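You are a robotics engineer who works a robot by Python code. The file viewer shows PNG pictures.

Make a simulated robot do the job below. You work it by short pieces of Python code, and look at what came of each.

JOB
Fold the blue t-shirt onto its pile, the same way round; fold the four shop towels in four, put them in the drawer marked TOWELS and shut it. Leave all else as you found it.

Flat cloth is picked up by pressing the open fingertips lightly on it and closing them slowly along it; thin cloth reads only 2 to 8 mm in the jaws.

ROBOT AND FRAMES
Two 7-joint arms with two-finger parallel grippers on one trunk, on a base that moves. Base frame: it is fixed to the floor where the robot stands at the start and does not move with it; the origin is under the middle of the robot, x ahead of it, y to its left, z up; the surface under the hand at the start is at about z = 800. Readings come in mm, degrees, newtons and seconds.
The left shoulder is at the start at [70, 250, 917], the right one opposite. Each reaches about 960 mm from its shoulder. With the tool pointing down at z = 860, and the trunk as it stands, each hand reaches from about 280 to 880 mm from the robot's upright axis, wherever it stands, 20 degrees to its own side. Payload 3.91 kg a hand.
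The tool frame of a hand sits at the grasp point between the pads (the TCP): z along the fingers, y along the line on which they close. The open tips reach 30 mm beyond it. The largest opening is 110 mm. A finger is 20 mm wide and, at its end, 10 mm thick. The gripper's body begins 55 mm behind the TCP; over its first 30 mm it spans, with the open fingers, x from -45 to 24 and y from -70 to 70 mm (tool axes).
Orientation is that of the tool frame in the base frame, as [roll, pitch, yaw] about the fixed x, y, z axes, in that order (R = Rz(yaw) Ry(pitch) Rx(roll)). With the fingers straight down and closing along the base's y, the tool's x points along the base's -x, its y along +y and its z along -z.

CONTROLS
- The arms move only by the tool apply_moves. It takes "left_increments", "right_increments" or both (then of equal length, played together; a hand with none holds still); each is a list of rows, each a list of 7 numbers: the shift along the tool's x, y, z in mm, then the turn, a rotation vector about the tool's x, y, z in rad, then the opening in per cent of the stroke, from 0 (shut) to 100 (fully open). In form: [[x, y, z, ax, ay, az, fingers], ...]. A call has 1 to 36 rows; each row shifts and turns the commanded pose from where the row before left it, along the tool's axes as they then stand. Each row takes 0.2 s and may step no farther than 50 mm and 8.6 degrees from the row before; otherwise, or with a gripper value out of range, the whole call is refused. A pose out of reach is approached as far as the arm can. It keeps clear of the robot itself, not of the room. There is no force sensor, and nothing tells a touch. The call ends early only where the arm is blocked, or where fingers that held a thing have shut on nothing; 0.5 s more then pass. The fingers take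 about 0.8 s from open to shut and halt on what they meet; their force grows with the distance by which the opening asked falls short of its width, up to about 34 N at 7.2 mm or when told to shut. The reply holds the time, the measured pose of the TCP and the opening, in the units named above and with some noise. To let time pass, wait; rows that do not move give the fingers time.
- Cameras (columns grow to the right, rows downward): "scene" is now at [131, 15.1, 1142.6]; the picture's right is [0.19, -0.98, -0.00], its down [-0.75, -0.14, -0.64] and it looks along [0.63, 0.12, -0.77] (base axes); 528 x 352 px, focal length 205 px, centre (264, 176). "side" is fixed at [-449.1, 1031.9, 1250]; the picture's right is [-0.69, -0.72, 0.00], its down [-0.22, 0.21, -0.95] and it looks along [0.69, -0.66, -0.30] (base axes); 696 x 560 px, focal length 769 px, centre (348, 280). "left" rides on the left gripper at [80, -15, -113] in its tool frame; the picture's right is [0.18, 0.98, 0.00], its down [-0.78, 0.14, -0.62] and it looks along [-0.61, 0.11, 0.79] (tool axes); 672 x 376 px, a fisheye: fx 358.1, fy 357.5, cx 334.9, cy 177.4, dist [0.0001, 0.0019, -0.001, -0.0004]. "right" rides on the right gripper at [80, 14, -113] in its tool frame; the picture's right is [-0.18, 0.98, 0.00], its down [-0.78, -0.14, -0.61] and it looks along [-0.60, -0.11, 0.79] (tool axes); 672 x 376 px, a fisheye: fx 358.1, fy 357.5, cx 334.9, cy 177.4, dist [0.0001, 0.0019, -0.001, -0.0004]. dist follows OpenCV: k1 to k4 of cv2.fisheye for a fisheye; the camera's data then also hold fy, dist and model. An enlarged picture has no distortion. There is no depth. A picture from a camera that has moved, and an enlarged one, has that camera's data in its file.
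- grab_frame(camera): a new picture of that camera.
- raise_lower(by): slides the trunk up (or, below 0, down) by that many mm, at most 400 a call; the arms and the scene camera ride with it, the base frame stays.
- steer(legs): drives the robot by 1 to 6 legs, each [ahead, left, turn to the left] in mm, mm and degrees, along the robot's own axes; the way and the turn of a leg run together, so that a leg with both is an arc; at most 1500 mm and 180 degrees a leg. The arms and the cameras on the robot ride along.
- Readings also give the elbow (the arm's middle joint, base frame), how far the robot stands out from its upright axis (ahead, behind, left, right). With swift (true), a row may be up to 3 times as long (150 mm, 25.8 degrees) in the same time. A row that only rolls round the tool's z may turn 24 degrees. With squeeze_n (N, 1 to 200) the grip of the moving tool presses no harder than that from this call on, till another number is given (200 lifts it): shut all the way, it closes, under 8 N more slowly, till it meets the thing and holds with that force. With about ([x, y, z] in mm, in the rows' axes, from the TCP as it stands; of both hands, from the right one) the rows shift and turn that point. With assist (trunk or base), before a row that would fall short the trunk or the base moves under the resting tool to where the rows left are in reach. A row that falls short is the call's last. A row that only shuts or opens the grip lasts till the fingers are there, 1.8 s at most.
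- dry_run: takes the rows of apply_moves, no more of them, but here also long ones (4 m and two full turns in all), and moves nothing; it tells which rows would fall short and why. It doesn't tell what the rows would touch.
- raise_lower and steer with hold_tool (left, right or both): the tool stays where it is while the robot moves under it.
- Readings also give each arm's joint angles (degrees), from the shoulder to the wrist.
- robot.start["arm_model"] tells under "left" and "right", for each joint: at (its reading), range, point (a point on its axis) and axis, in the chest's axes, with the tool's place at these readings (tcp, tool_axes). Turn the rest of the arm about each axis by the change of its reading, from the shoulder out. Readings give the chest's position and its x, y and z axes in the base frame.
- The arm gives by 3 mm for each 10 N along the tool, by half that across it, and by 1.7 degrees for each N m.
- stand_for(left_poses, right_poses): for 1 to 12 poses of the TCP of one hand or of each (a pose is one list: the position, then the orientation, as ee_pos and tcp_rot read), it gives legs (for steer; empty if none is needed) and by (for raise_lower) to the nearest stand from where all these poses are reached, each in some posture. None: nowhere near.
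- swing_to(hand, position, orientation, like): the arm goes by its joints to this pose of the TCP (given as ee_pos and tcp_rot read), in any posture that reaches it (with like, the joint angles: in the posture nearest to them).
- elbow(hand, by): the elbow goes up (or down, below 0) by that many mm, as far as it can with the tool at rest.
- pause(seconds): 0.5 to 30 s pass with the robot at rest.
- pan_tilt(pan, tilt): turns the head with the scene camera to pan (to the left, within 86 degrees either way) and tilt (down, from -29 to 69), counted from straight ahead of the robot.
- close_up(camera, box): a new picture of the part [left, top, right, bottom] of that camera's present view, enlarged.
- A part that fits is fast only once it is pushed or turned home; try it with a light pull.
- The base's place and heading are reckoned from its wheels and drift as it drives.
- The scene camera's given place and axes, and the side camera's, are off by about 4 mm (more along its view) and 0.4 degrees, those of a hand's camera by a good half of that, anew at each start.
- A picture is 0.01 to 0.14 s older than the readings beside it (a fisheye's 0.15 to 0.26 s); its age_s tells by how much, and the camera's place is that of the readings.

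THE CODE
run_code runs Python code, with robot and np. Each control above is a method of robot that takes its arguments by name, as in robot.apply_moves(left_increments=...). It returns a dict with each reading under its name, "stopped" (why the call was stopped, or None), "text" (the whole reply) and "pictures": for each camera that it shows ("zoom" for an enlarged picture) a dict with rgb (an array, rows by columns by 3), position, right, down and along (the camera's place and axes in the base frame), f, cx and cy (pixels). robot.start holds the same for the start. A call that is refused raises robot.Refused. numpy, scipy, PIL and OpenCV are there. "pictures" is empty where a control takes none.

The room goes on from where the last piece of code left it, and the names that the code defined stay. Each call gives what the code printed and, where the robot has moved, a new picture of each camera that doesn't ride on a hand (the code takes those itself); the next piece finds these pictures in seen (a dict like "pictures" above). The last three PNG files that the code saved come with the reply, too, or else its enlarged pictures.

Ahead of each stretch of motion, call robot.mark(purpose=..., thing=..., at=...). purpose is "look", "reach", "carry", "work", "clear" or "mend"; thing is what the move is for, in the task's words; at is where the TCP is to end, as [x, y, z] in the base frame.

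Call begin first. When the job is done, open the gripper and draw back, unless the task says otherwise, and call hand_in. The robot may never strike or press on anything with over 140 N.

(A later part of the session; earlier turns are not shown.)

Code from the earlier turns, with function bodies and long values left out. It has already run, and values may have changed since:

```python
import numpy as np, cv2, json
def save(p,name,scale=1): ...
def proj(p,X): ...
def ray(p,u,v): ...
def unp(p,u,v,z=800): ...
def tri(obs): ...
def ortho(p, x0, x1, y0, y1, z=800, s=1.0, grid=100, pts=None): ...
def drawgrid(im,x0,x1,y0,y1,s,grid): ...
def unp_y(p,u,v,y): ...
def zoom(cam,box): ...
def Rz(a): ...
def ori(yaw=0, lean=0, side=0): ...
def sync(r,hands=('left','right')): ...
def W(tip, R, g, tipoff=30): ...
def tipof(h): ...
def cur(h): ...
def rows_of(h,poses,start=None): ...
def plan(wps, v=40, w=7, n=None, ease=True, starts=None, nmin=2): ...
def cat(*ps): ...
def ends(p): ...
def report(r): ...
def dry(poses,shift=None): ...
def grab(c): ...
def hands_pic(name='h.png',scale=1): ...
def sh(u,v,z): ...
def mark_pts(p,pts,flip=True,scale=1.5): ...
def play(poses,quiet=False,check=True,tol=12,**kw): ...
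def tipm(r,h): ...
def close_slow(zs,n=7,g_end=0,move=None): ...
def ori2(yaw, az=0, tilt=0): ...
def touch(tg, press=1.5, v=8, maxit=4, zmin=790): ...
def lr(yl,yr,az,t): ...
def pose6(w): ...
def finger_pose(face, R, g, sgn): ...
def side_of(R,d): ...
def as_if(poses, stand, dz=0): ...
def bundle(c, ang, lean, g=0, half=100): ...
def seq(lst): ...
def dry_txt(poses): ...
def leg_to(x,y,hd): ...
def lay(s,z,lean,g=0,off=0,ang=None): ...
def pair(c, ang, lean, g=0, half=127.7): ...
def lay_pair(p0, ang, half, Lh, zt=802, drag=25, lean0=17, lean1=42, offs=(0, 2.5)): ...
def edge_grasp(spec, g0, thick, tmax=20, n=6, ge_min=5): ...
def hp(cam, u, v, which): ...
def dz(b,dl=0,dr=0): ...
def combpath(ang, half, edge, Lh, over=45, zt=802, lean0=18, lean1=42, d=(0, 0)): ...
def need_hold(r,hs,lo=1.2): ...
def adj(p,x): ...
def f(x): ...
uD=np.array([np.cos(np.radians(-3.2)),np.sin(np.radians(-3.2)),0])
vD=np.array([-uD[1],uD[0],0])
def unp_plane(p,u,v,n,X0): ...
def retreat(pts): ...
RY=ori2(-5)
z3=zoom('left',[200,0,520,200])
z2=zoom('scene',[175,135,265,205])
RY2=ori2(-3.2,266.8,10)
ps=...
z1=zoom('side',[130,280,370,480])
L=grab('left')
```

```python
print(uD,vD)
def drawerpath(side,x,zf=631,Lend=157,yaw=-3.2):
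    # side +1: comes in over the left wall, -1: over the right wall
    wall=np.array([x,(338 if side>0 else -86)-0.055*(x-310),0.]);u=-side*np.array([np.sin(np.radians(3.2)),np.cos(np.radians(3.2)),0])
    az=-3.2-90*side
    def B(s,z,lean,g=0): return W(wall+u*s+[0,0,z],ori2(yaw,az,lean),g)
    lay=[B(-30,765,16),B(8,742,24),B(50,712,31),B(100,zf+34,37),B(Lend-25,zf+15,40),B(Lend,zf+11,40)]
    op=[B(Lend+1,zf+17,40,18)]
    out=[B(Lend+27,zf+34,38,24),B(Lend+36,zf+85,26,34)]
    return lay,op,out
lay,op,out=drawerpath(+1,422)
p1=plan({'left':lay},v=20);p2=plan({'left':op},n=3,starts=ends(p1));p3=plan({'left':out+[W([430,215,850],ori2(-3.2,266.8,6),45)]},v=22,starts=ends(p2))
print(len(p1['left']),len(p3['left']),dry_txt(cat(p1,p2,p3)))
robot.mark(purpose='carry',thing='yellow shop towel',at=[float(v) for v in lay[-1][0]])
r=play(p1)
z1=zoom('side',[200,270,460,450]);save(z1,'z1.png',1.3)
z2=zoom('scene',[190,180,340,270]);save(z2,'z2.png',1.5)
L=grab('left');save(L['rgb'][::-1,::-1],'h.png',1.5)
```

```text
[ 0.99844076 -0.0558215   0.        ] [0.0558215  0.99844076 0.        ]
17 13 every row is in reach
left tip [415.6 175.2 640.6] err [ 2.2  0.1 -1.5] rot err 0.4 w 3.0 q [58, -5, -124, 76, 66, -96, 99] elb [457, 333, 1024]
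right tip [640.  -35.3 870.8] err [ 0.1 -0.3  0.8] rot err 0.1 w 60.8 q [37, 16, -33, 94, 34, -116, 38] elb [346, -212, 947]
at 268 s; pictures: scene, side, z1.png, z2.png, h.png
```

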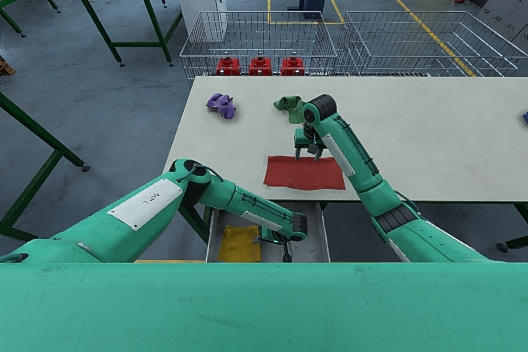

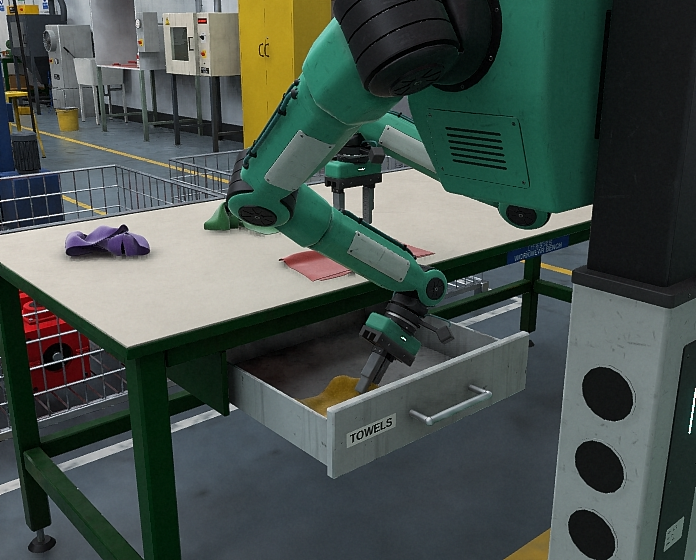

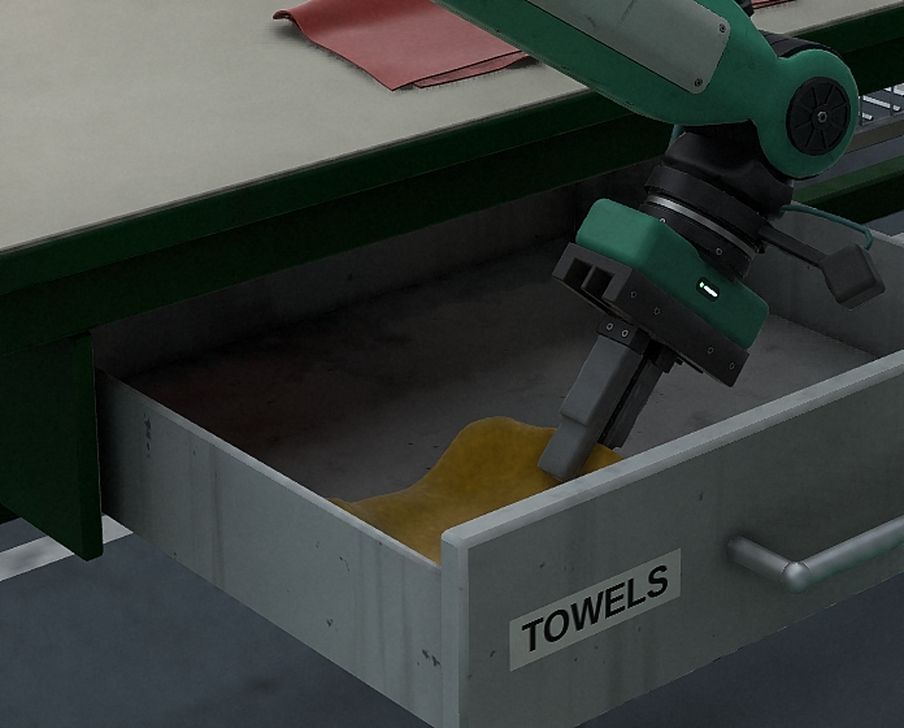

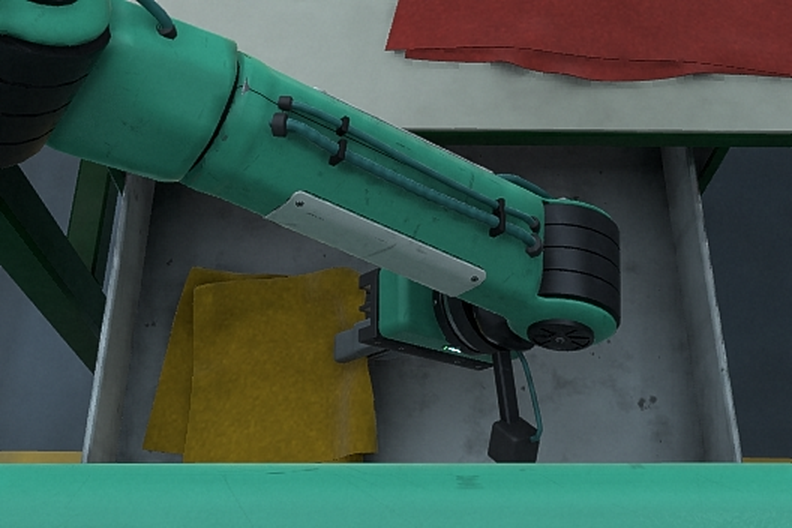

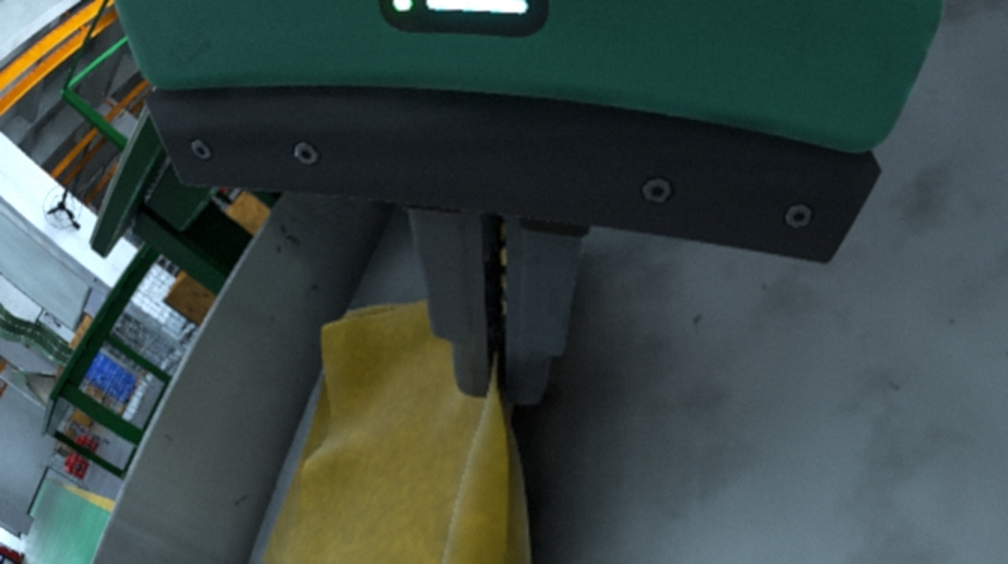

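```python
p2=plan({'left':op},n=3);p3=plan({'left':out+[W([440,235,850],ori2(-3.2,266.8,8),45),W([520,340,900],ori2(-3.2,200,4),45)]},v=26,starts=ends(p2))
robot.mark(purpose='clear',thing='yellow shop towel',at=[520,340,930])
r=play(cat(p2,p3))
z1=zoom('side',[200,270,460,450]);save(z1,'z1.png',1.3)
z2=zoom('scene',[190,180,340,270]);save(z2,'z2.png',1.5)
save(ortho(z2,280,560,-120,380,634,2,50),'o.png',1)
```

```text
left tip [520.2 340.2 899.4] err [ 0.2  0.1 -0.6] rot err 0.3 w 44.0 q [85, 50, -106, 124, 72, -76, 77] elb [415, 681, 1219]
right tip [640.  -33.7 870.8] err [0.1 1.3 0.8] rot err 0.2 w 60.8 q [37, 16, -33, 94, 34, -116, 38] elb [346, -212, 947]
at 273 s; pictures: scene, side, z1.png, z2.png, o.png
```

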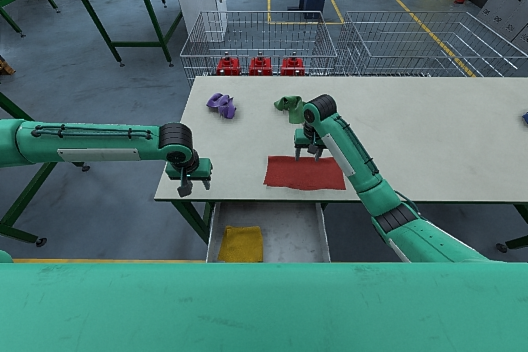

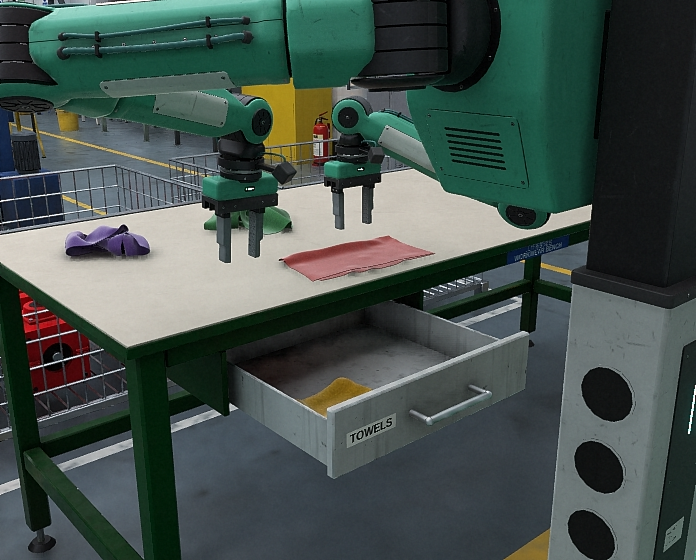

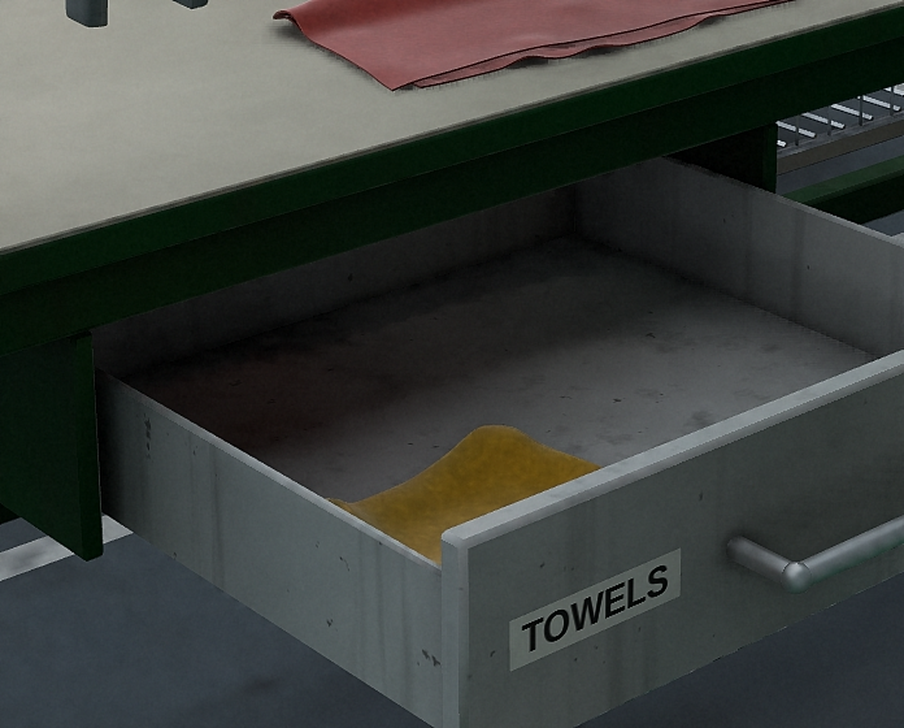

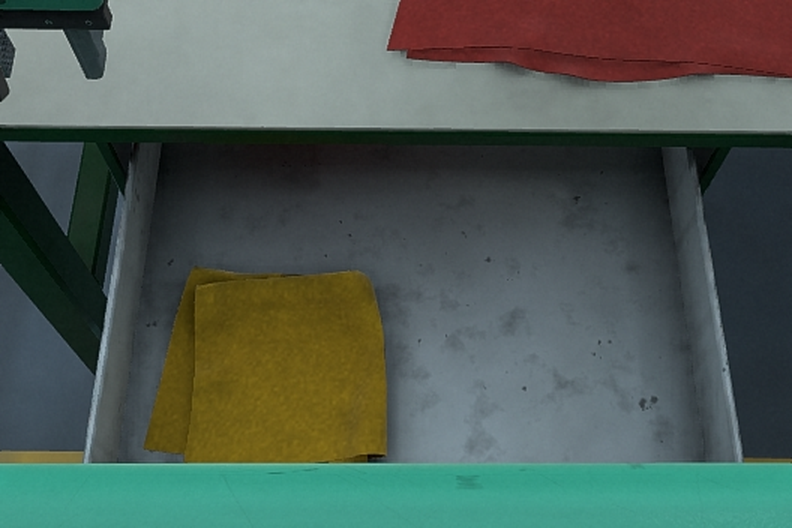

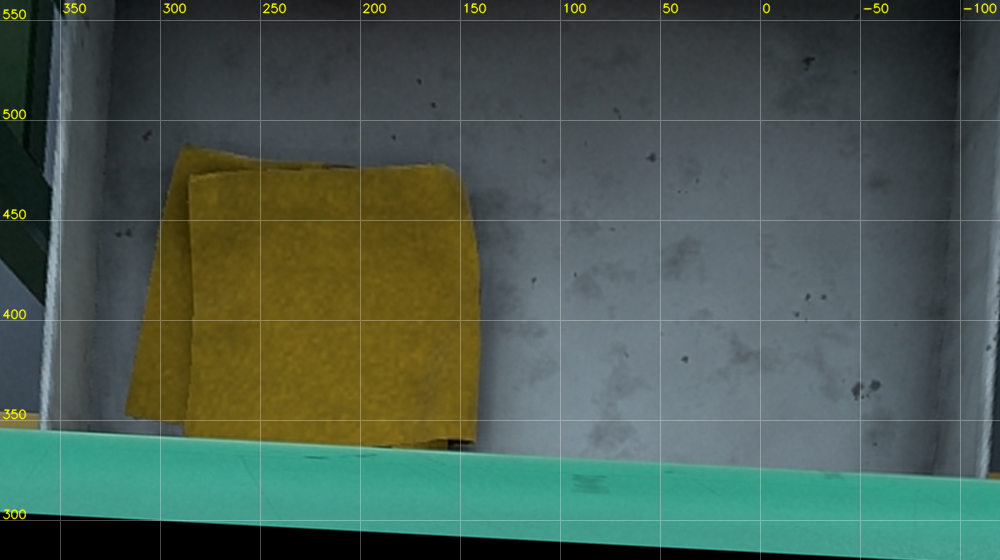

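```python
robot.mark(purpose='reach',thing='red shop towel',at=[640,-32,835])
r=robot.elbow(hand='right',by=300);print(r['stopped']);sync(r,['right']);report(r)
RR=ori2(-6.5)
r=play(plan({'right':[W([640,-32.5,814],RR,58)]},v=25),quiet=True)
zc=touch({'right':(640,-32.5,805.5,RR,58)},press=2.5);print(zc)
R=grab('right');save(R['rgb'][::-1,::-1],'h.png',1.5)
z2=zoom('scene',[255,135,355,205]);save(z2,'z2.png',1.5)
```

```text
None
left tip [520.1 339.3 899.5] err [ 0.1 -0.8 -0.5] rot err 0.3 w 44.0 q [85, 50, -106, 124, 72, -76, 78] elb [416, 680, 1220]
right tip [640.  -33.9 870.7] err [0. 0. 0.] rot err 0.0 w 60.8 q [91, 32, -114, 94, 89, -66, 64] elb [443, -313, 1243]
left tip [519.8 339.4 899.6] err [-0.2 -0.7 -0.4] rot err 0.3 w 44.0 q [85, 50, -106, 124, 72, -76, 78] elb [416, 680, 1219]
right tip [640.5 -32.2 805.3] err [0.4 0.3 2.3] rot err 0.5 w 57.5 q [85, 30, -116, 89, 85, -61, 66] elb [449, -299, 1205]
{'right': np.float64(805.3002284625893)}
at 278 s; pictures: scene, side, h.png, z2.png
```

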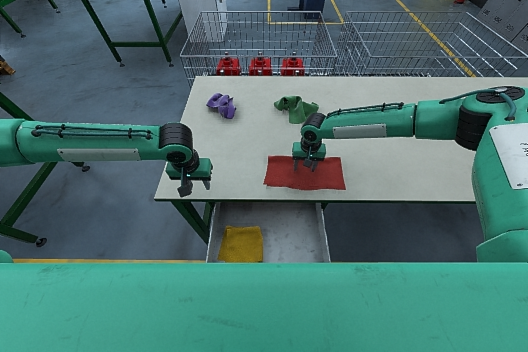

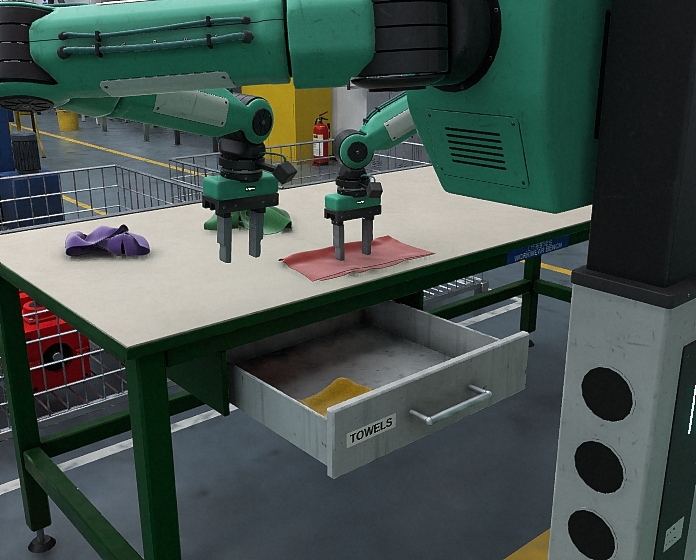

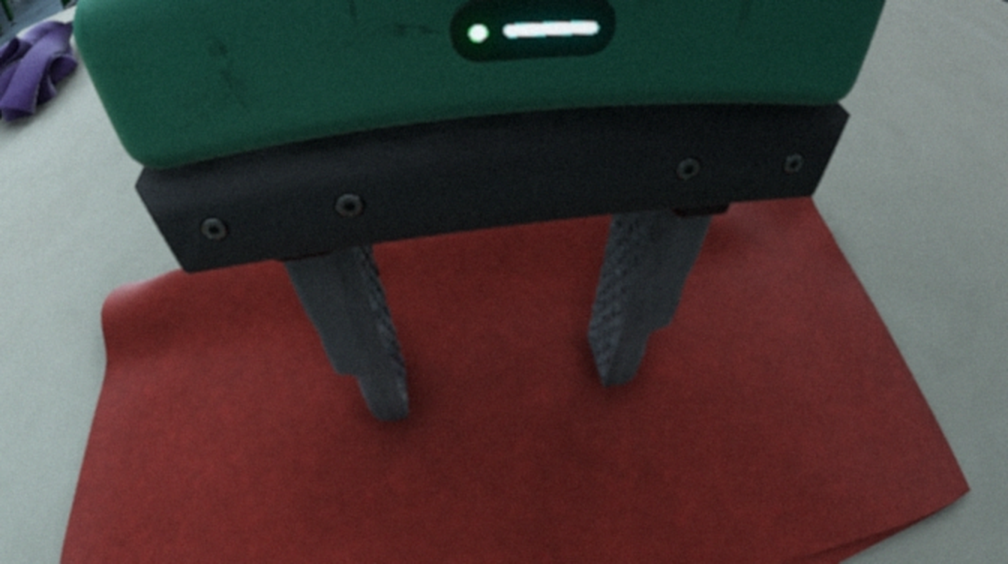

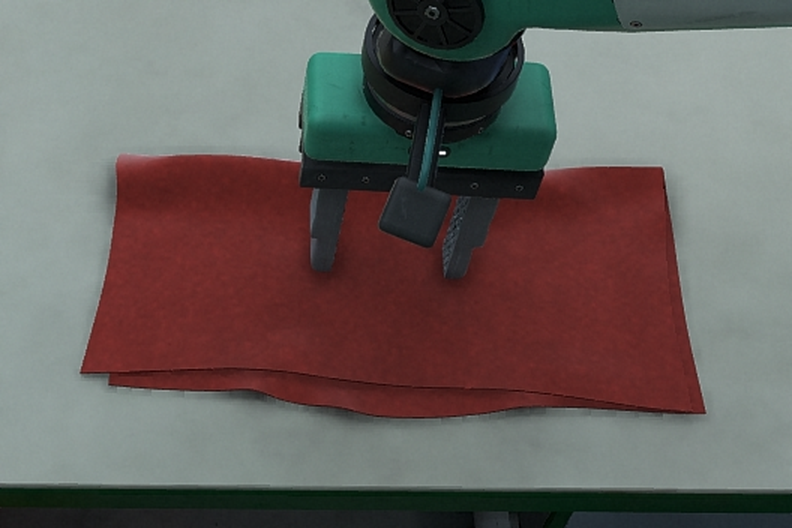

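```python
robot.mark(purpose='work',thing='red shop towel',at=[640,-32.5,835])
r=play(close_slow({'right':zc['right']-2.8},n=9))
z1=zoom('side',[270,200,450,300]);save(z1,'z1.png',1.5)
z2=zoom('scene',[255,135,355,205]);save(z2,'z2.png',1.5)
```

```text
left tip [519.9 339.5 899.6] err [-0.1 -0.6 -0.4] rot err 0.3 w 44.0 q [85, 50, -106, 124, 72, -76, 78] elb [416, 680, 1219]
right tip [640.8 -32.2 805.6] err [0.6 0.3 3.1] rot err 0.5 w 8.6 q [85, 30, -116, 89, 85, -61, 66] elb [449, -300, 1205]
at 281 s; pictures: scene, side, z1.png, z2.png
```

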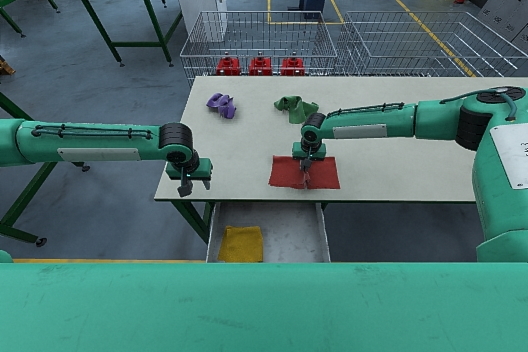

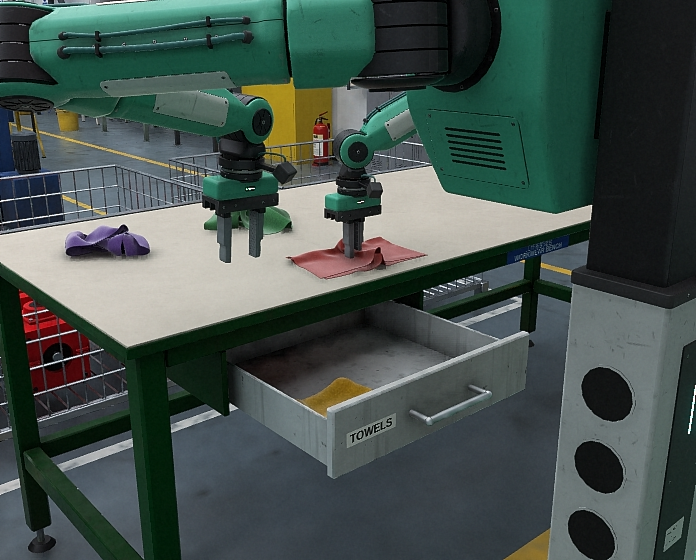

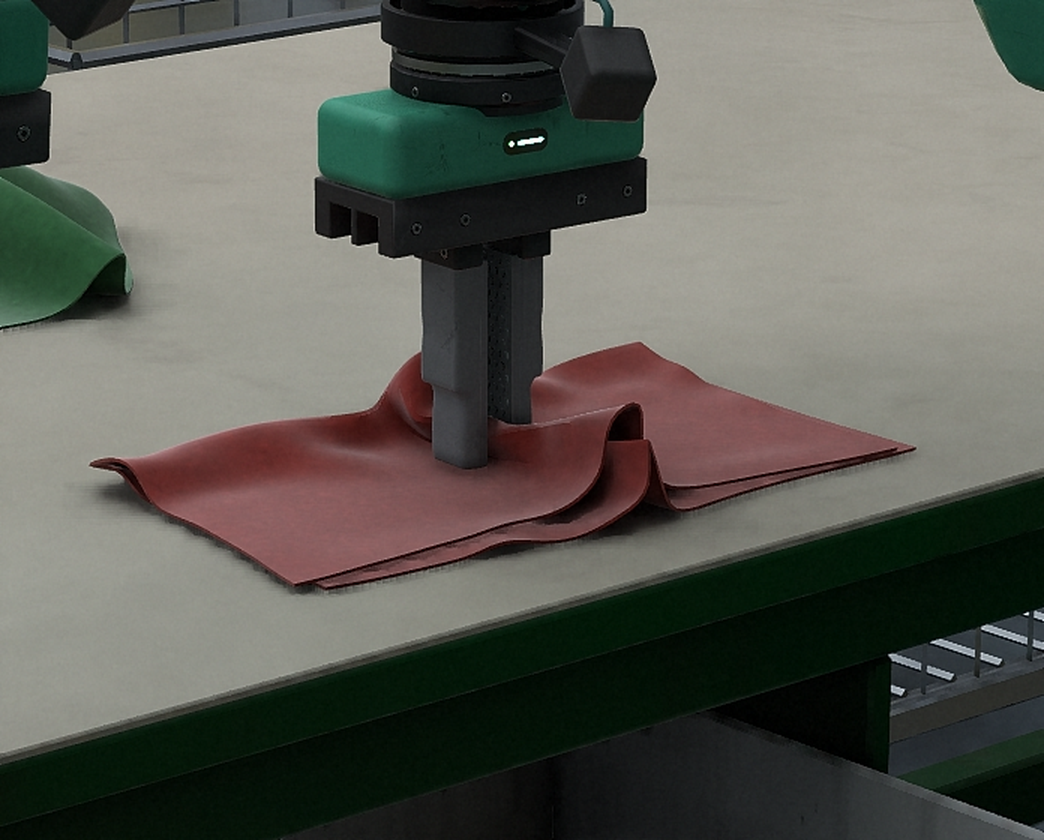

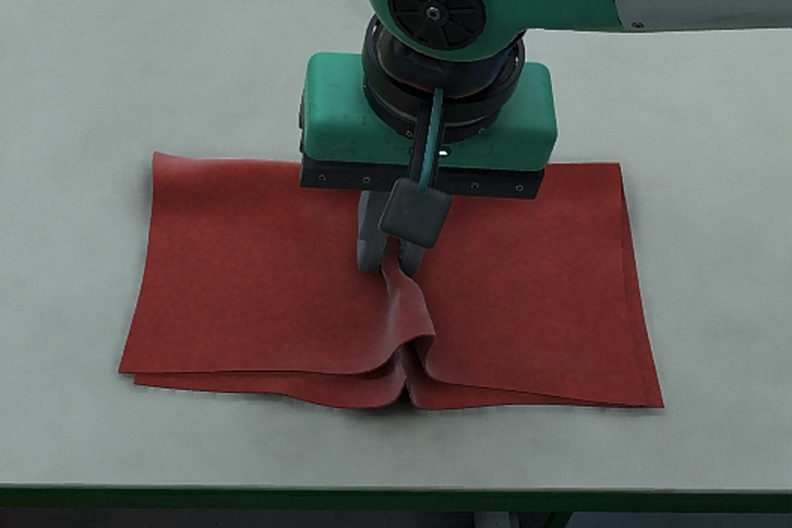

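```python
robot.mark(purpose='carry',thing='red shop towel',at=[410,-165,830])
ps=plan({'right':[W([639,-33,862],RR,0),W([622,-45,940],RR,0),W([545,-95,958],ori2(-5),0),W([430,-155,915],ori2(-3.2,86.8,4),0),W([412,-165,800],ori2(-3.2,86.8,10),0)]},v=30)
lay,op,out=drawerpath(-1,415)
p1=plan({'right':lay},v=20,starts=ends(ps))
print(dry_txt(ps));dry(cat(ps,p1))
r=play(ps)
z1=zoom('side',[340,230,560,400]);save(z1,'z1.png',1.3)
z2=zoom('scene',[280,180,400,270]);save(z2,'z2.png',1.5)
R=grab('right');save(R['rgb'][::-1,::-1],'h.png',1.5)
```

```text
every row is in reach
every row is in reach
left tip [519.9 338.9 899.7] err [-0.1 -1.2 -0.3] rot err 0.3 w 44.0 q [86, 50, -106, 124, 72, -76, 77] elb [416, 680, 1219]
right tip [ 410.9 -164.7  798.9] err [-1.2  0.2 -1. ] rot err 0.7 w 7.3 q [83, 56, -125, 127, 57, -70, 82] elb [320, -434, 1205]
at 287 s; pictures: scene, side, z1.png, z2.png, h.png
```

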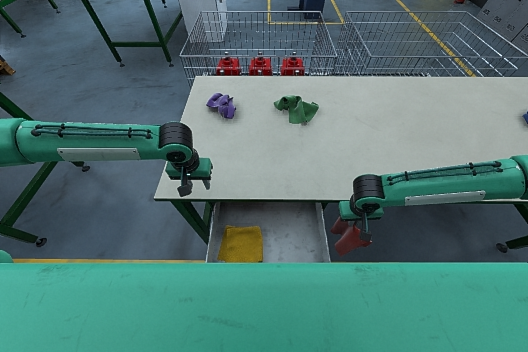

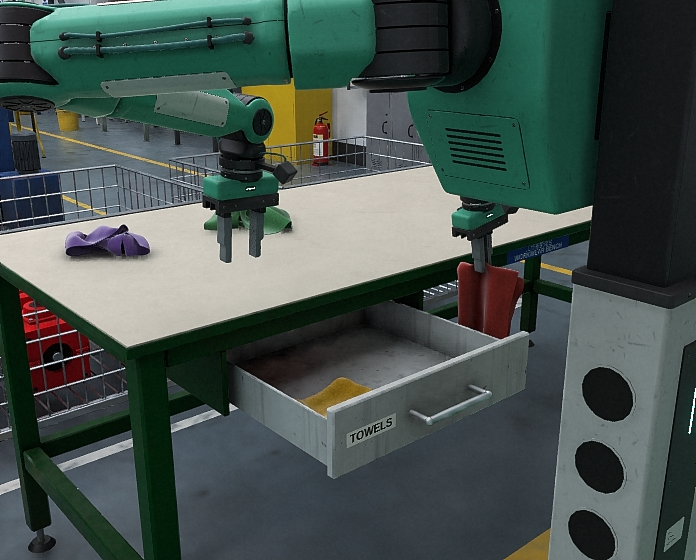

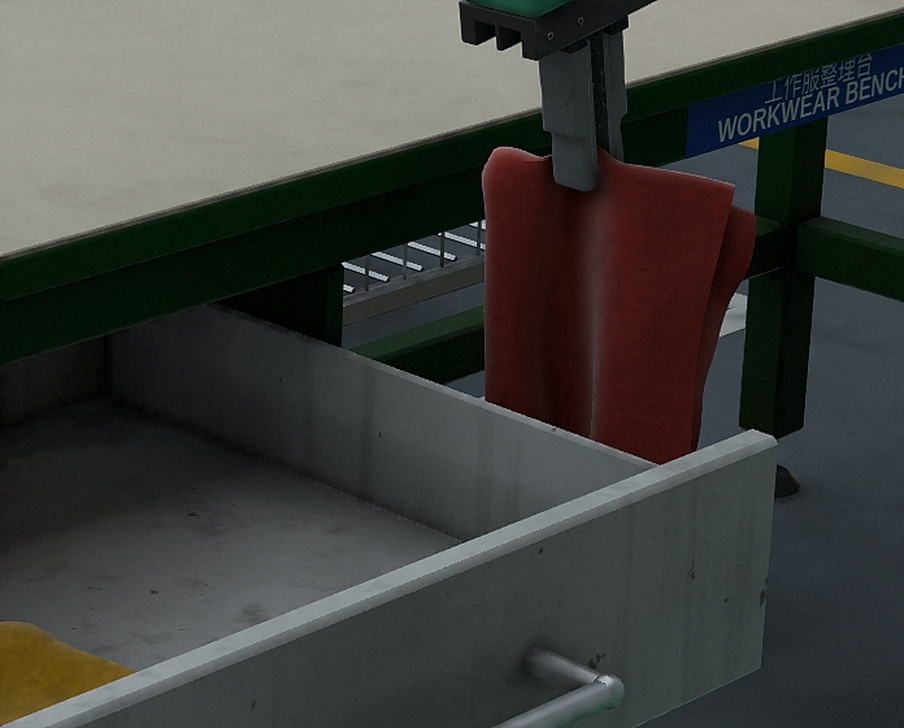

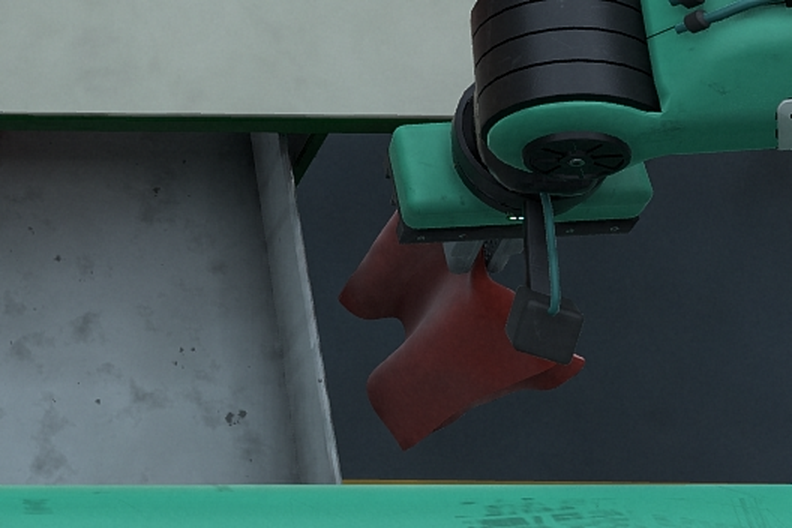

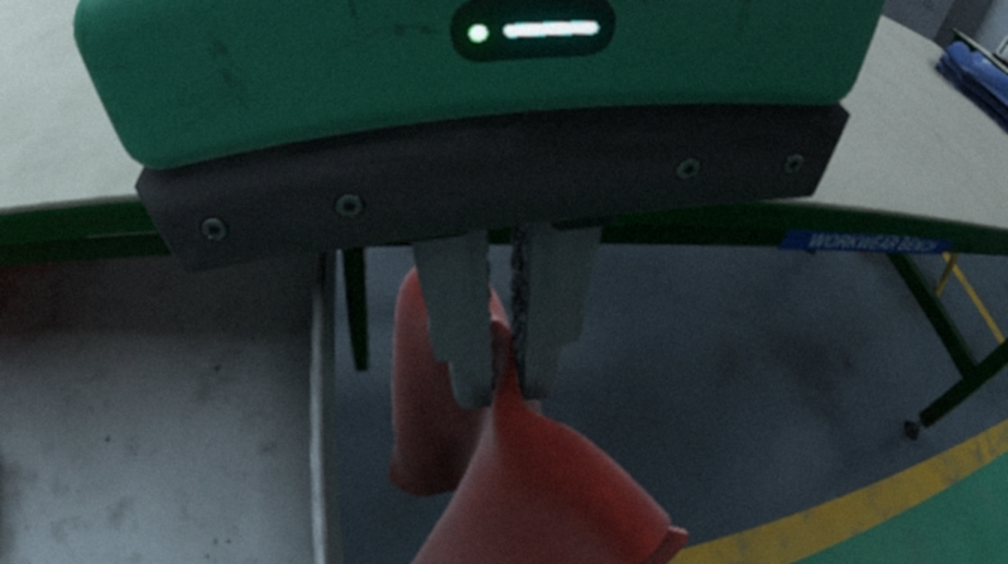

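```python
def drawerpath(side,x,zf=631,Lend=157,yaw=-3.2,lean=40):
    wall=np.array([x,(338 if side>0 else -86)-0.055*(x-310),0.]);u=-side*np.array([np.sin(np.radians(3.2)),np.cos(np.radians(3.2)),0])
    az=-3.2-90*side
    def B(s,z,lean,g=0): return W(wall+u*s+[0,0,z],ori2(yaw,az,lean),g)
    lay=[B(-32,755,18),B(6,735,27),B(45,703,33),B(95,zf+30,lean-2),B(Lend-25,zf+16,lean),B(Lend,zf+14,lean)]
    op=[B(Lend+1,zf+20,lean,22)]
    out=[B(Lend+27,zf+36,lean-2,26),B(Lend+36,zf+85,26,34)]
    return lay,op,out
lay,op,out=drawerpath(-1,412,Lend=158)
p1=plan({'right':lay},v=18)
robot.mark(purpose='carry',thing='red shop towel',at=[float(v) for v in lay[-1][0]])
r=play(p1)
z1=zoom('side',[260,270,520,450]);save(z1,'z1.png',1.3)
z2=zoom('scene',[190,180,340,270]);save(z2,'z2.png',1.5)
R=grab('right');save(R['rgb'][::-1,::-1],'h.png',1.5)
```

```text
left tip [520.1 340.  899.3] err [ 0.1 -0.1 -0.7] rot err 0.3 w 44.0 q [86, 50, -106, 124, 72, -76, 78] elb [416, 680, 1219]
right tip [421.9  67.2 644.6] err [ 1.   1.  -0.4] rot err 0.6 w 6.2 q [58, 0, -123, 79, 64, -96, 98] elb [440, -97, 1026]
at 292 s; pictures: scene, side, z1.png, z2.png, h.png
```

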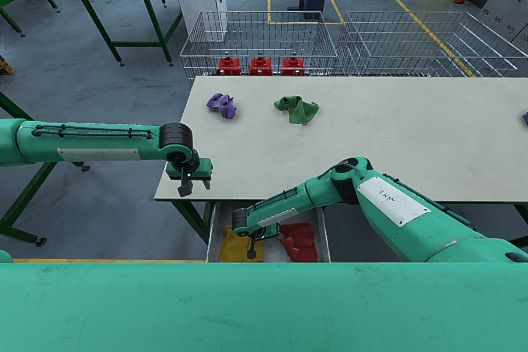

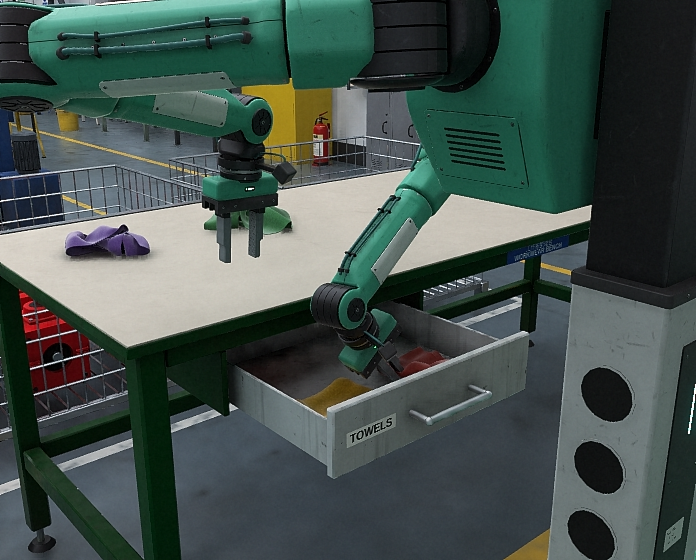

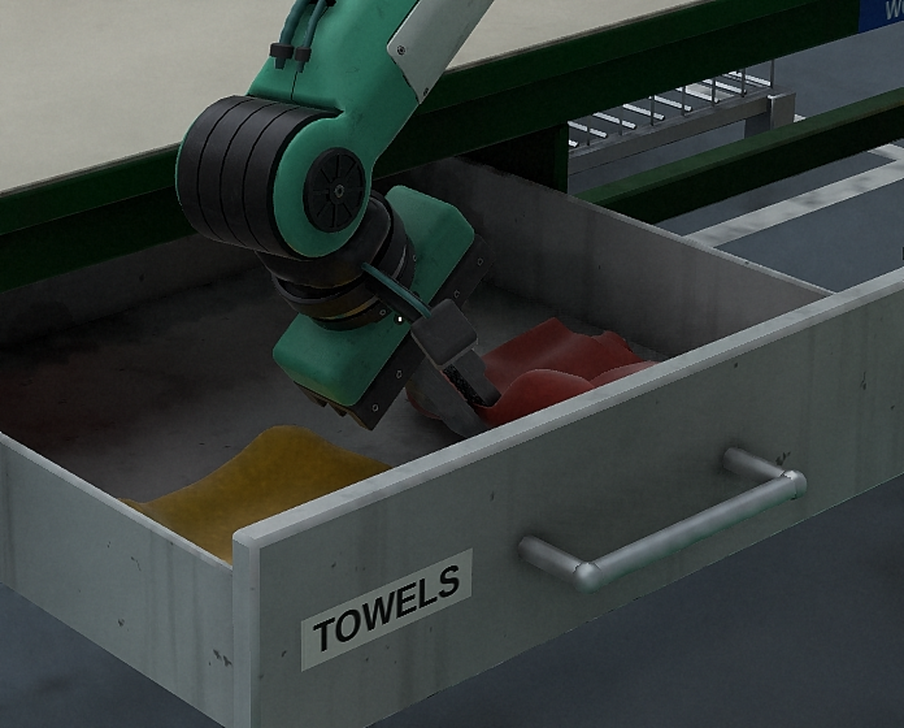

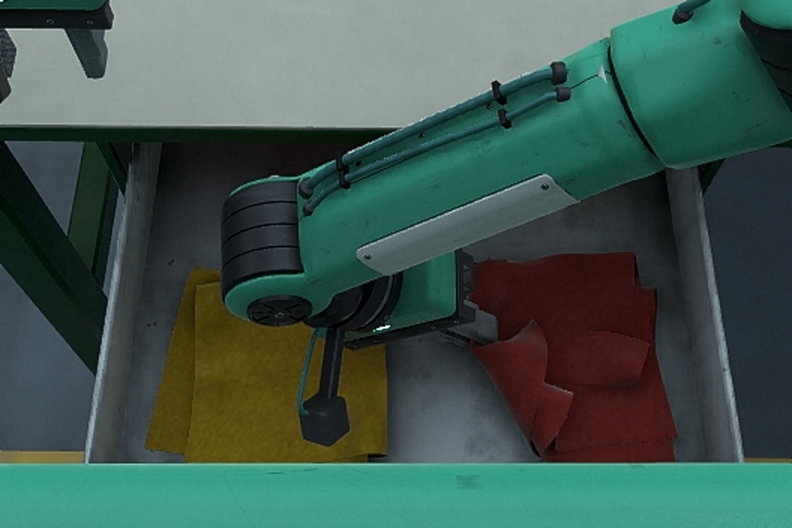

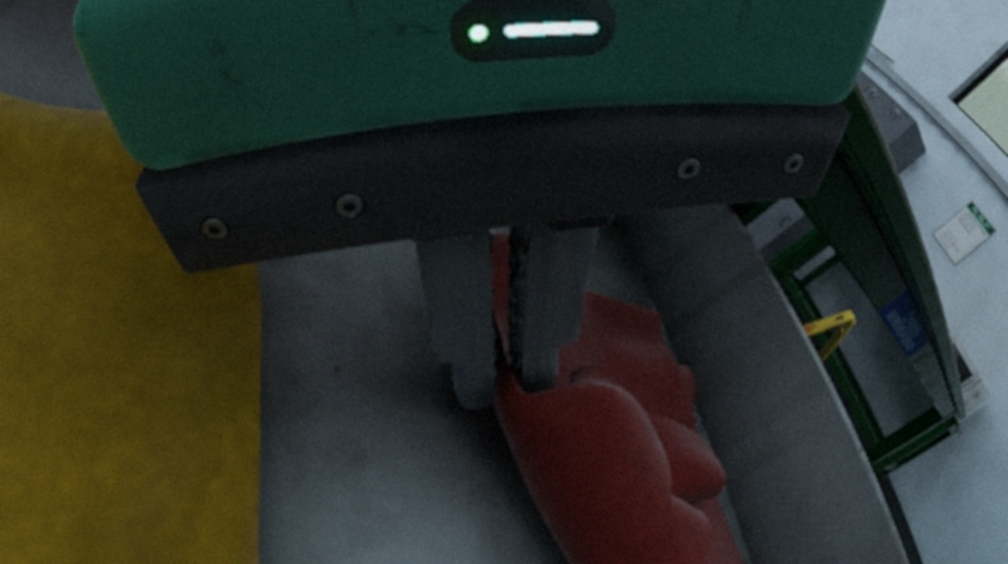

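```python
z2=zoom('scene',[265,213,335,268]);save((np.clip(z2['rgb'].astype(float)*1.8,0,255)).astype(np.uint8),'z2.png',2)
z1=zoom('side',[365,335,465,395]);save((np.clip(z1['rgb'].astype(float)*1.8,0,255)).astype(np.uint8),'z1.png',1.5)
z3=zoom('right',[130,0,400,230]);save((np.clip(z3['rgb'][::-1,::-1].astype(float)*1.8,0,255)).astype(np.uint8),'z3.png',1.3)
```

```text
at 292 s; pictures: z2.png, z1.png, z3.png
```

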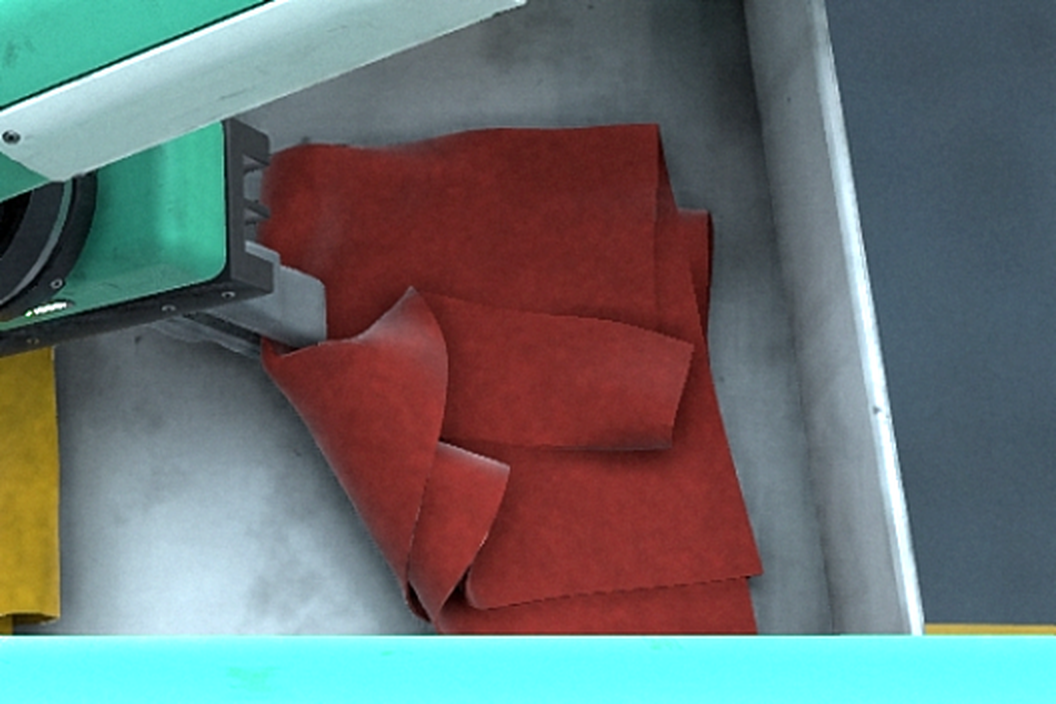

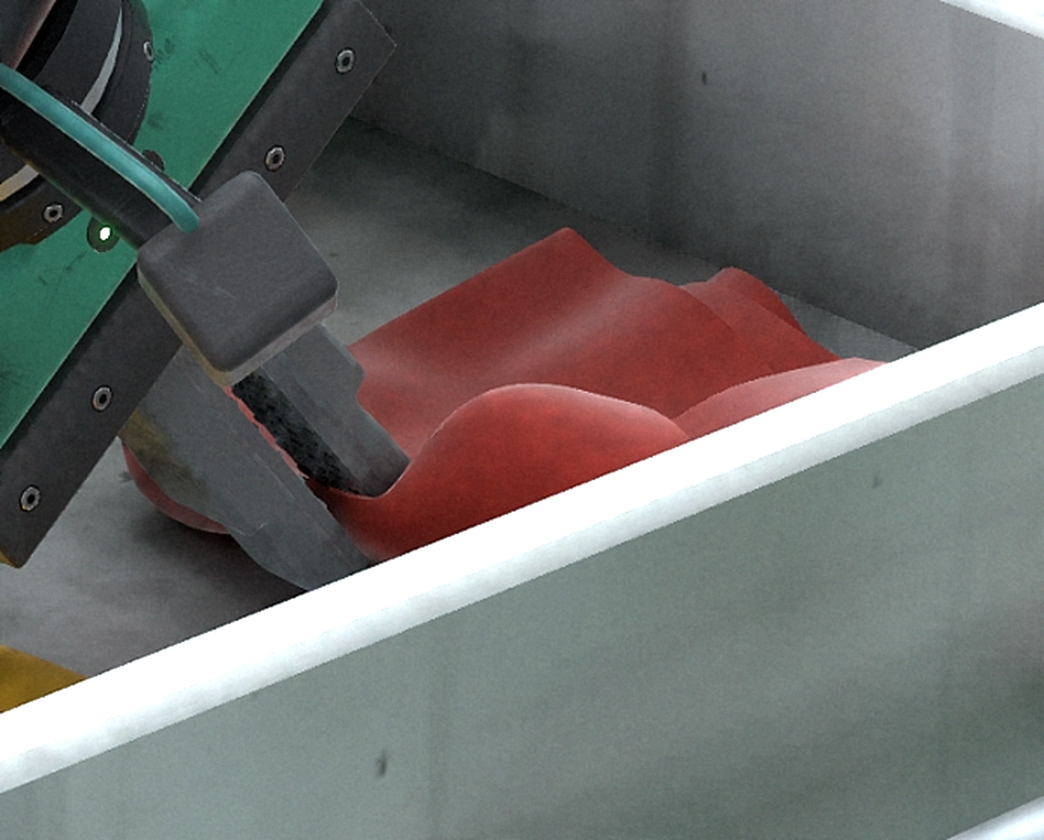

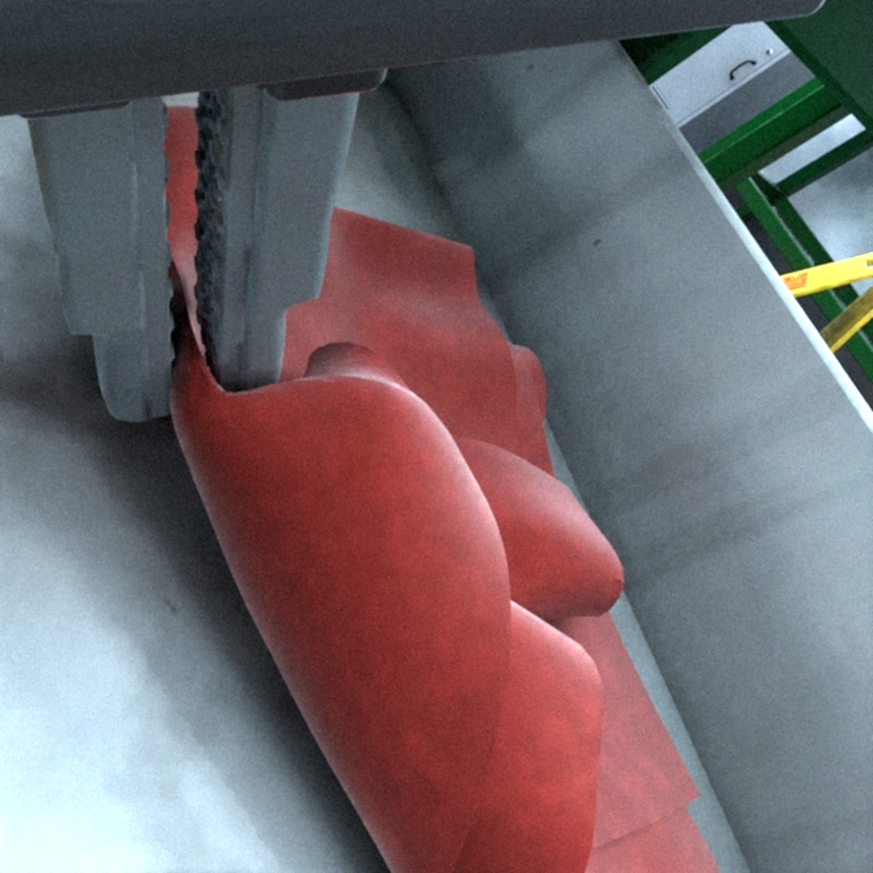

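```python
robot.mark(purpose='mend',thing='red shop towel',at=[400,-40,900])
ps=plan({'right':[W([420,45,700],ori2(-3.2,86.8,28),0),W([412,5,790],ori2(-3.2,86.8,10),0),W([405,-30,870],ori2(-3.2),0)]},v=30)
r=play(ps)
z1=zoom('side',[360,200,520,360]);save((np.clip(z1['rgb'].astype(float)*1.5,0,255)).astype(np.uint8),'z1.png',1.3)
z2=zoom('scene',[260,170,380,270]);save((np.clip(z2['rgb'].astype(float)*1.5,0,255)).astype(np.uint8),'z2.png',1.5)
L,R=hands_pic('h.png',1.5)
print(r['right joints allow a turn about the tool\'s z of'])
```

```text
left tip [520.2 339.3 899.5] err [ 0.2 -0.8 -0.5] rot err 0.3 w 44.0 q [85, 50, -106, 124, 72, -76, 78] elb [416, 680, 1220]
right tip [404.9 -30.3 869.4] err [-0.2 -0.2 -0.6] rot err 0.4 w 3.2 q [80, 46, -110, 134, 65, -76, 93] elb [378, -386, 1190]
[90.0, -280.0]
at 296 s; pictures: scene, side, z1.png, z2.png, h.png
```

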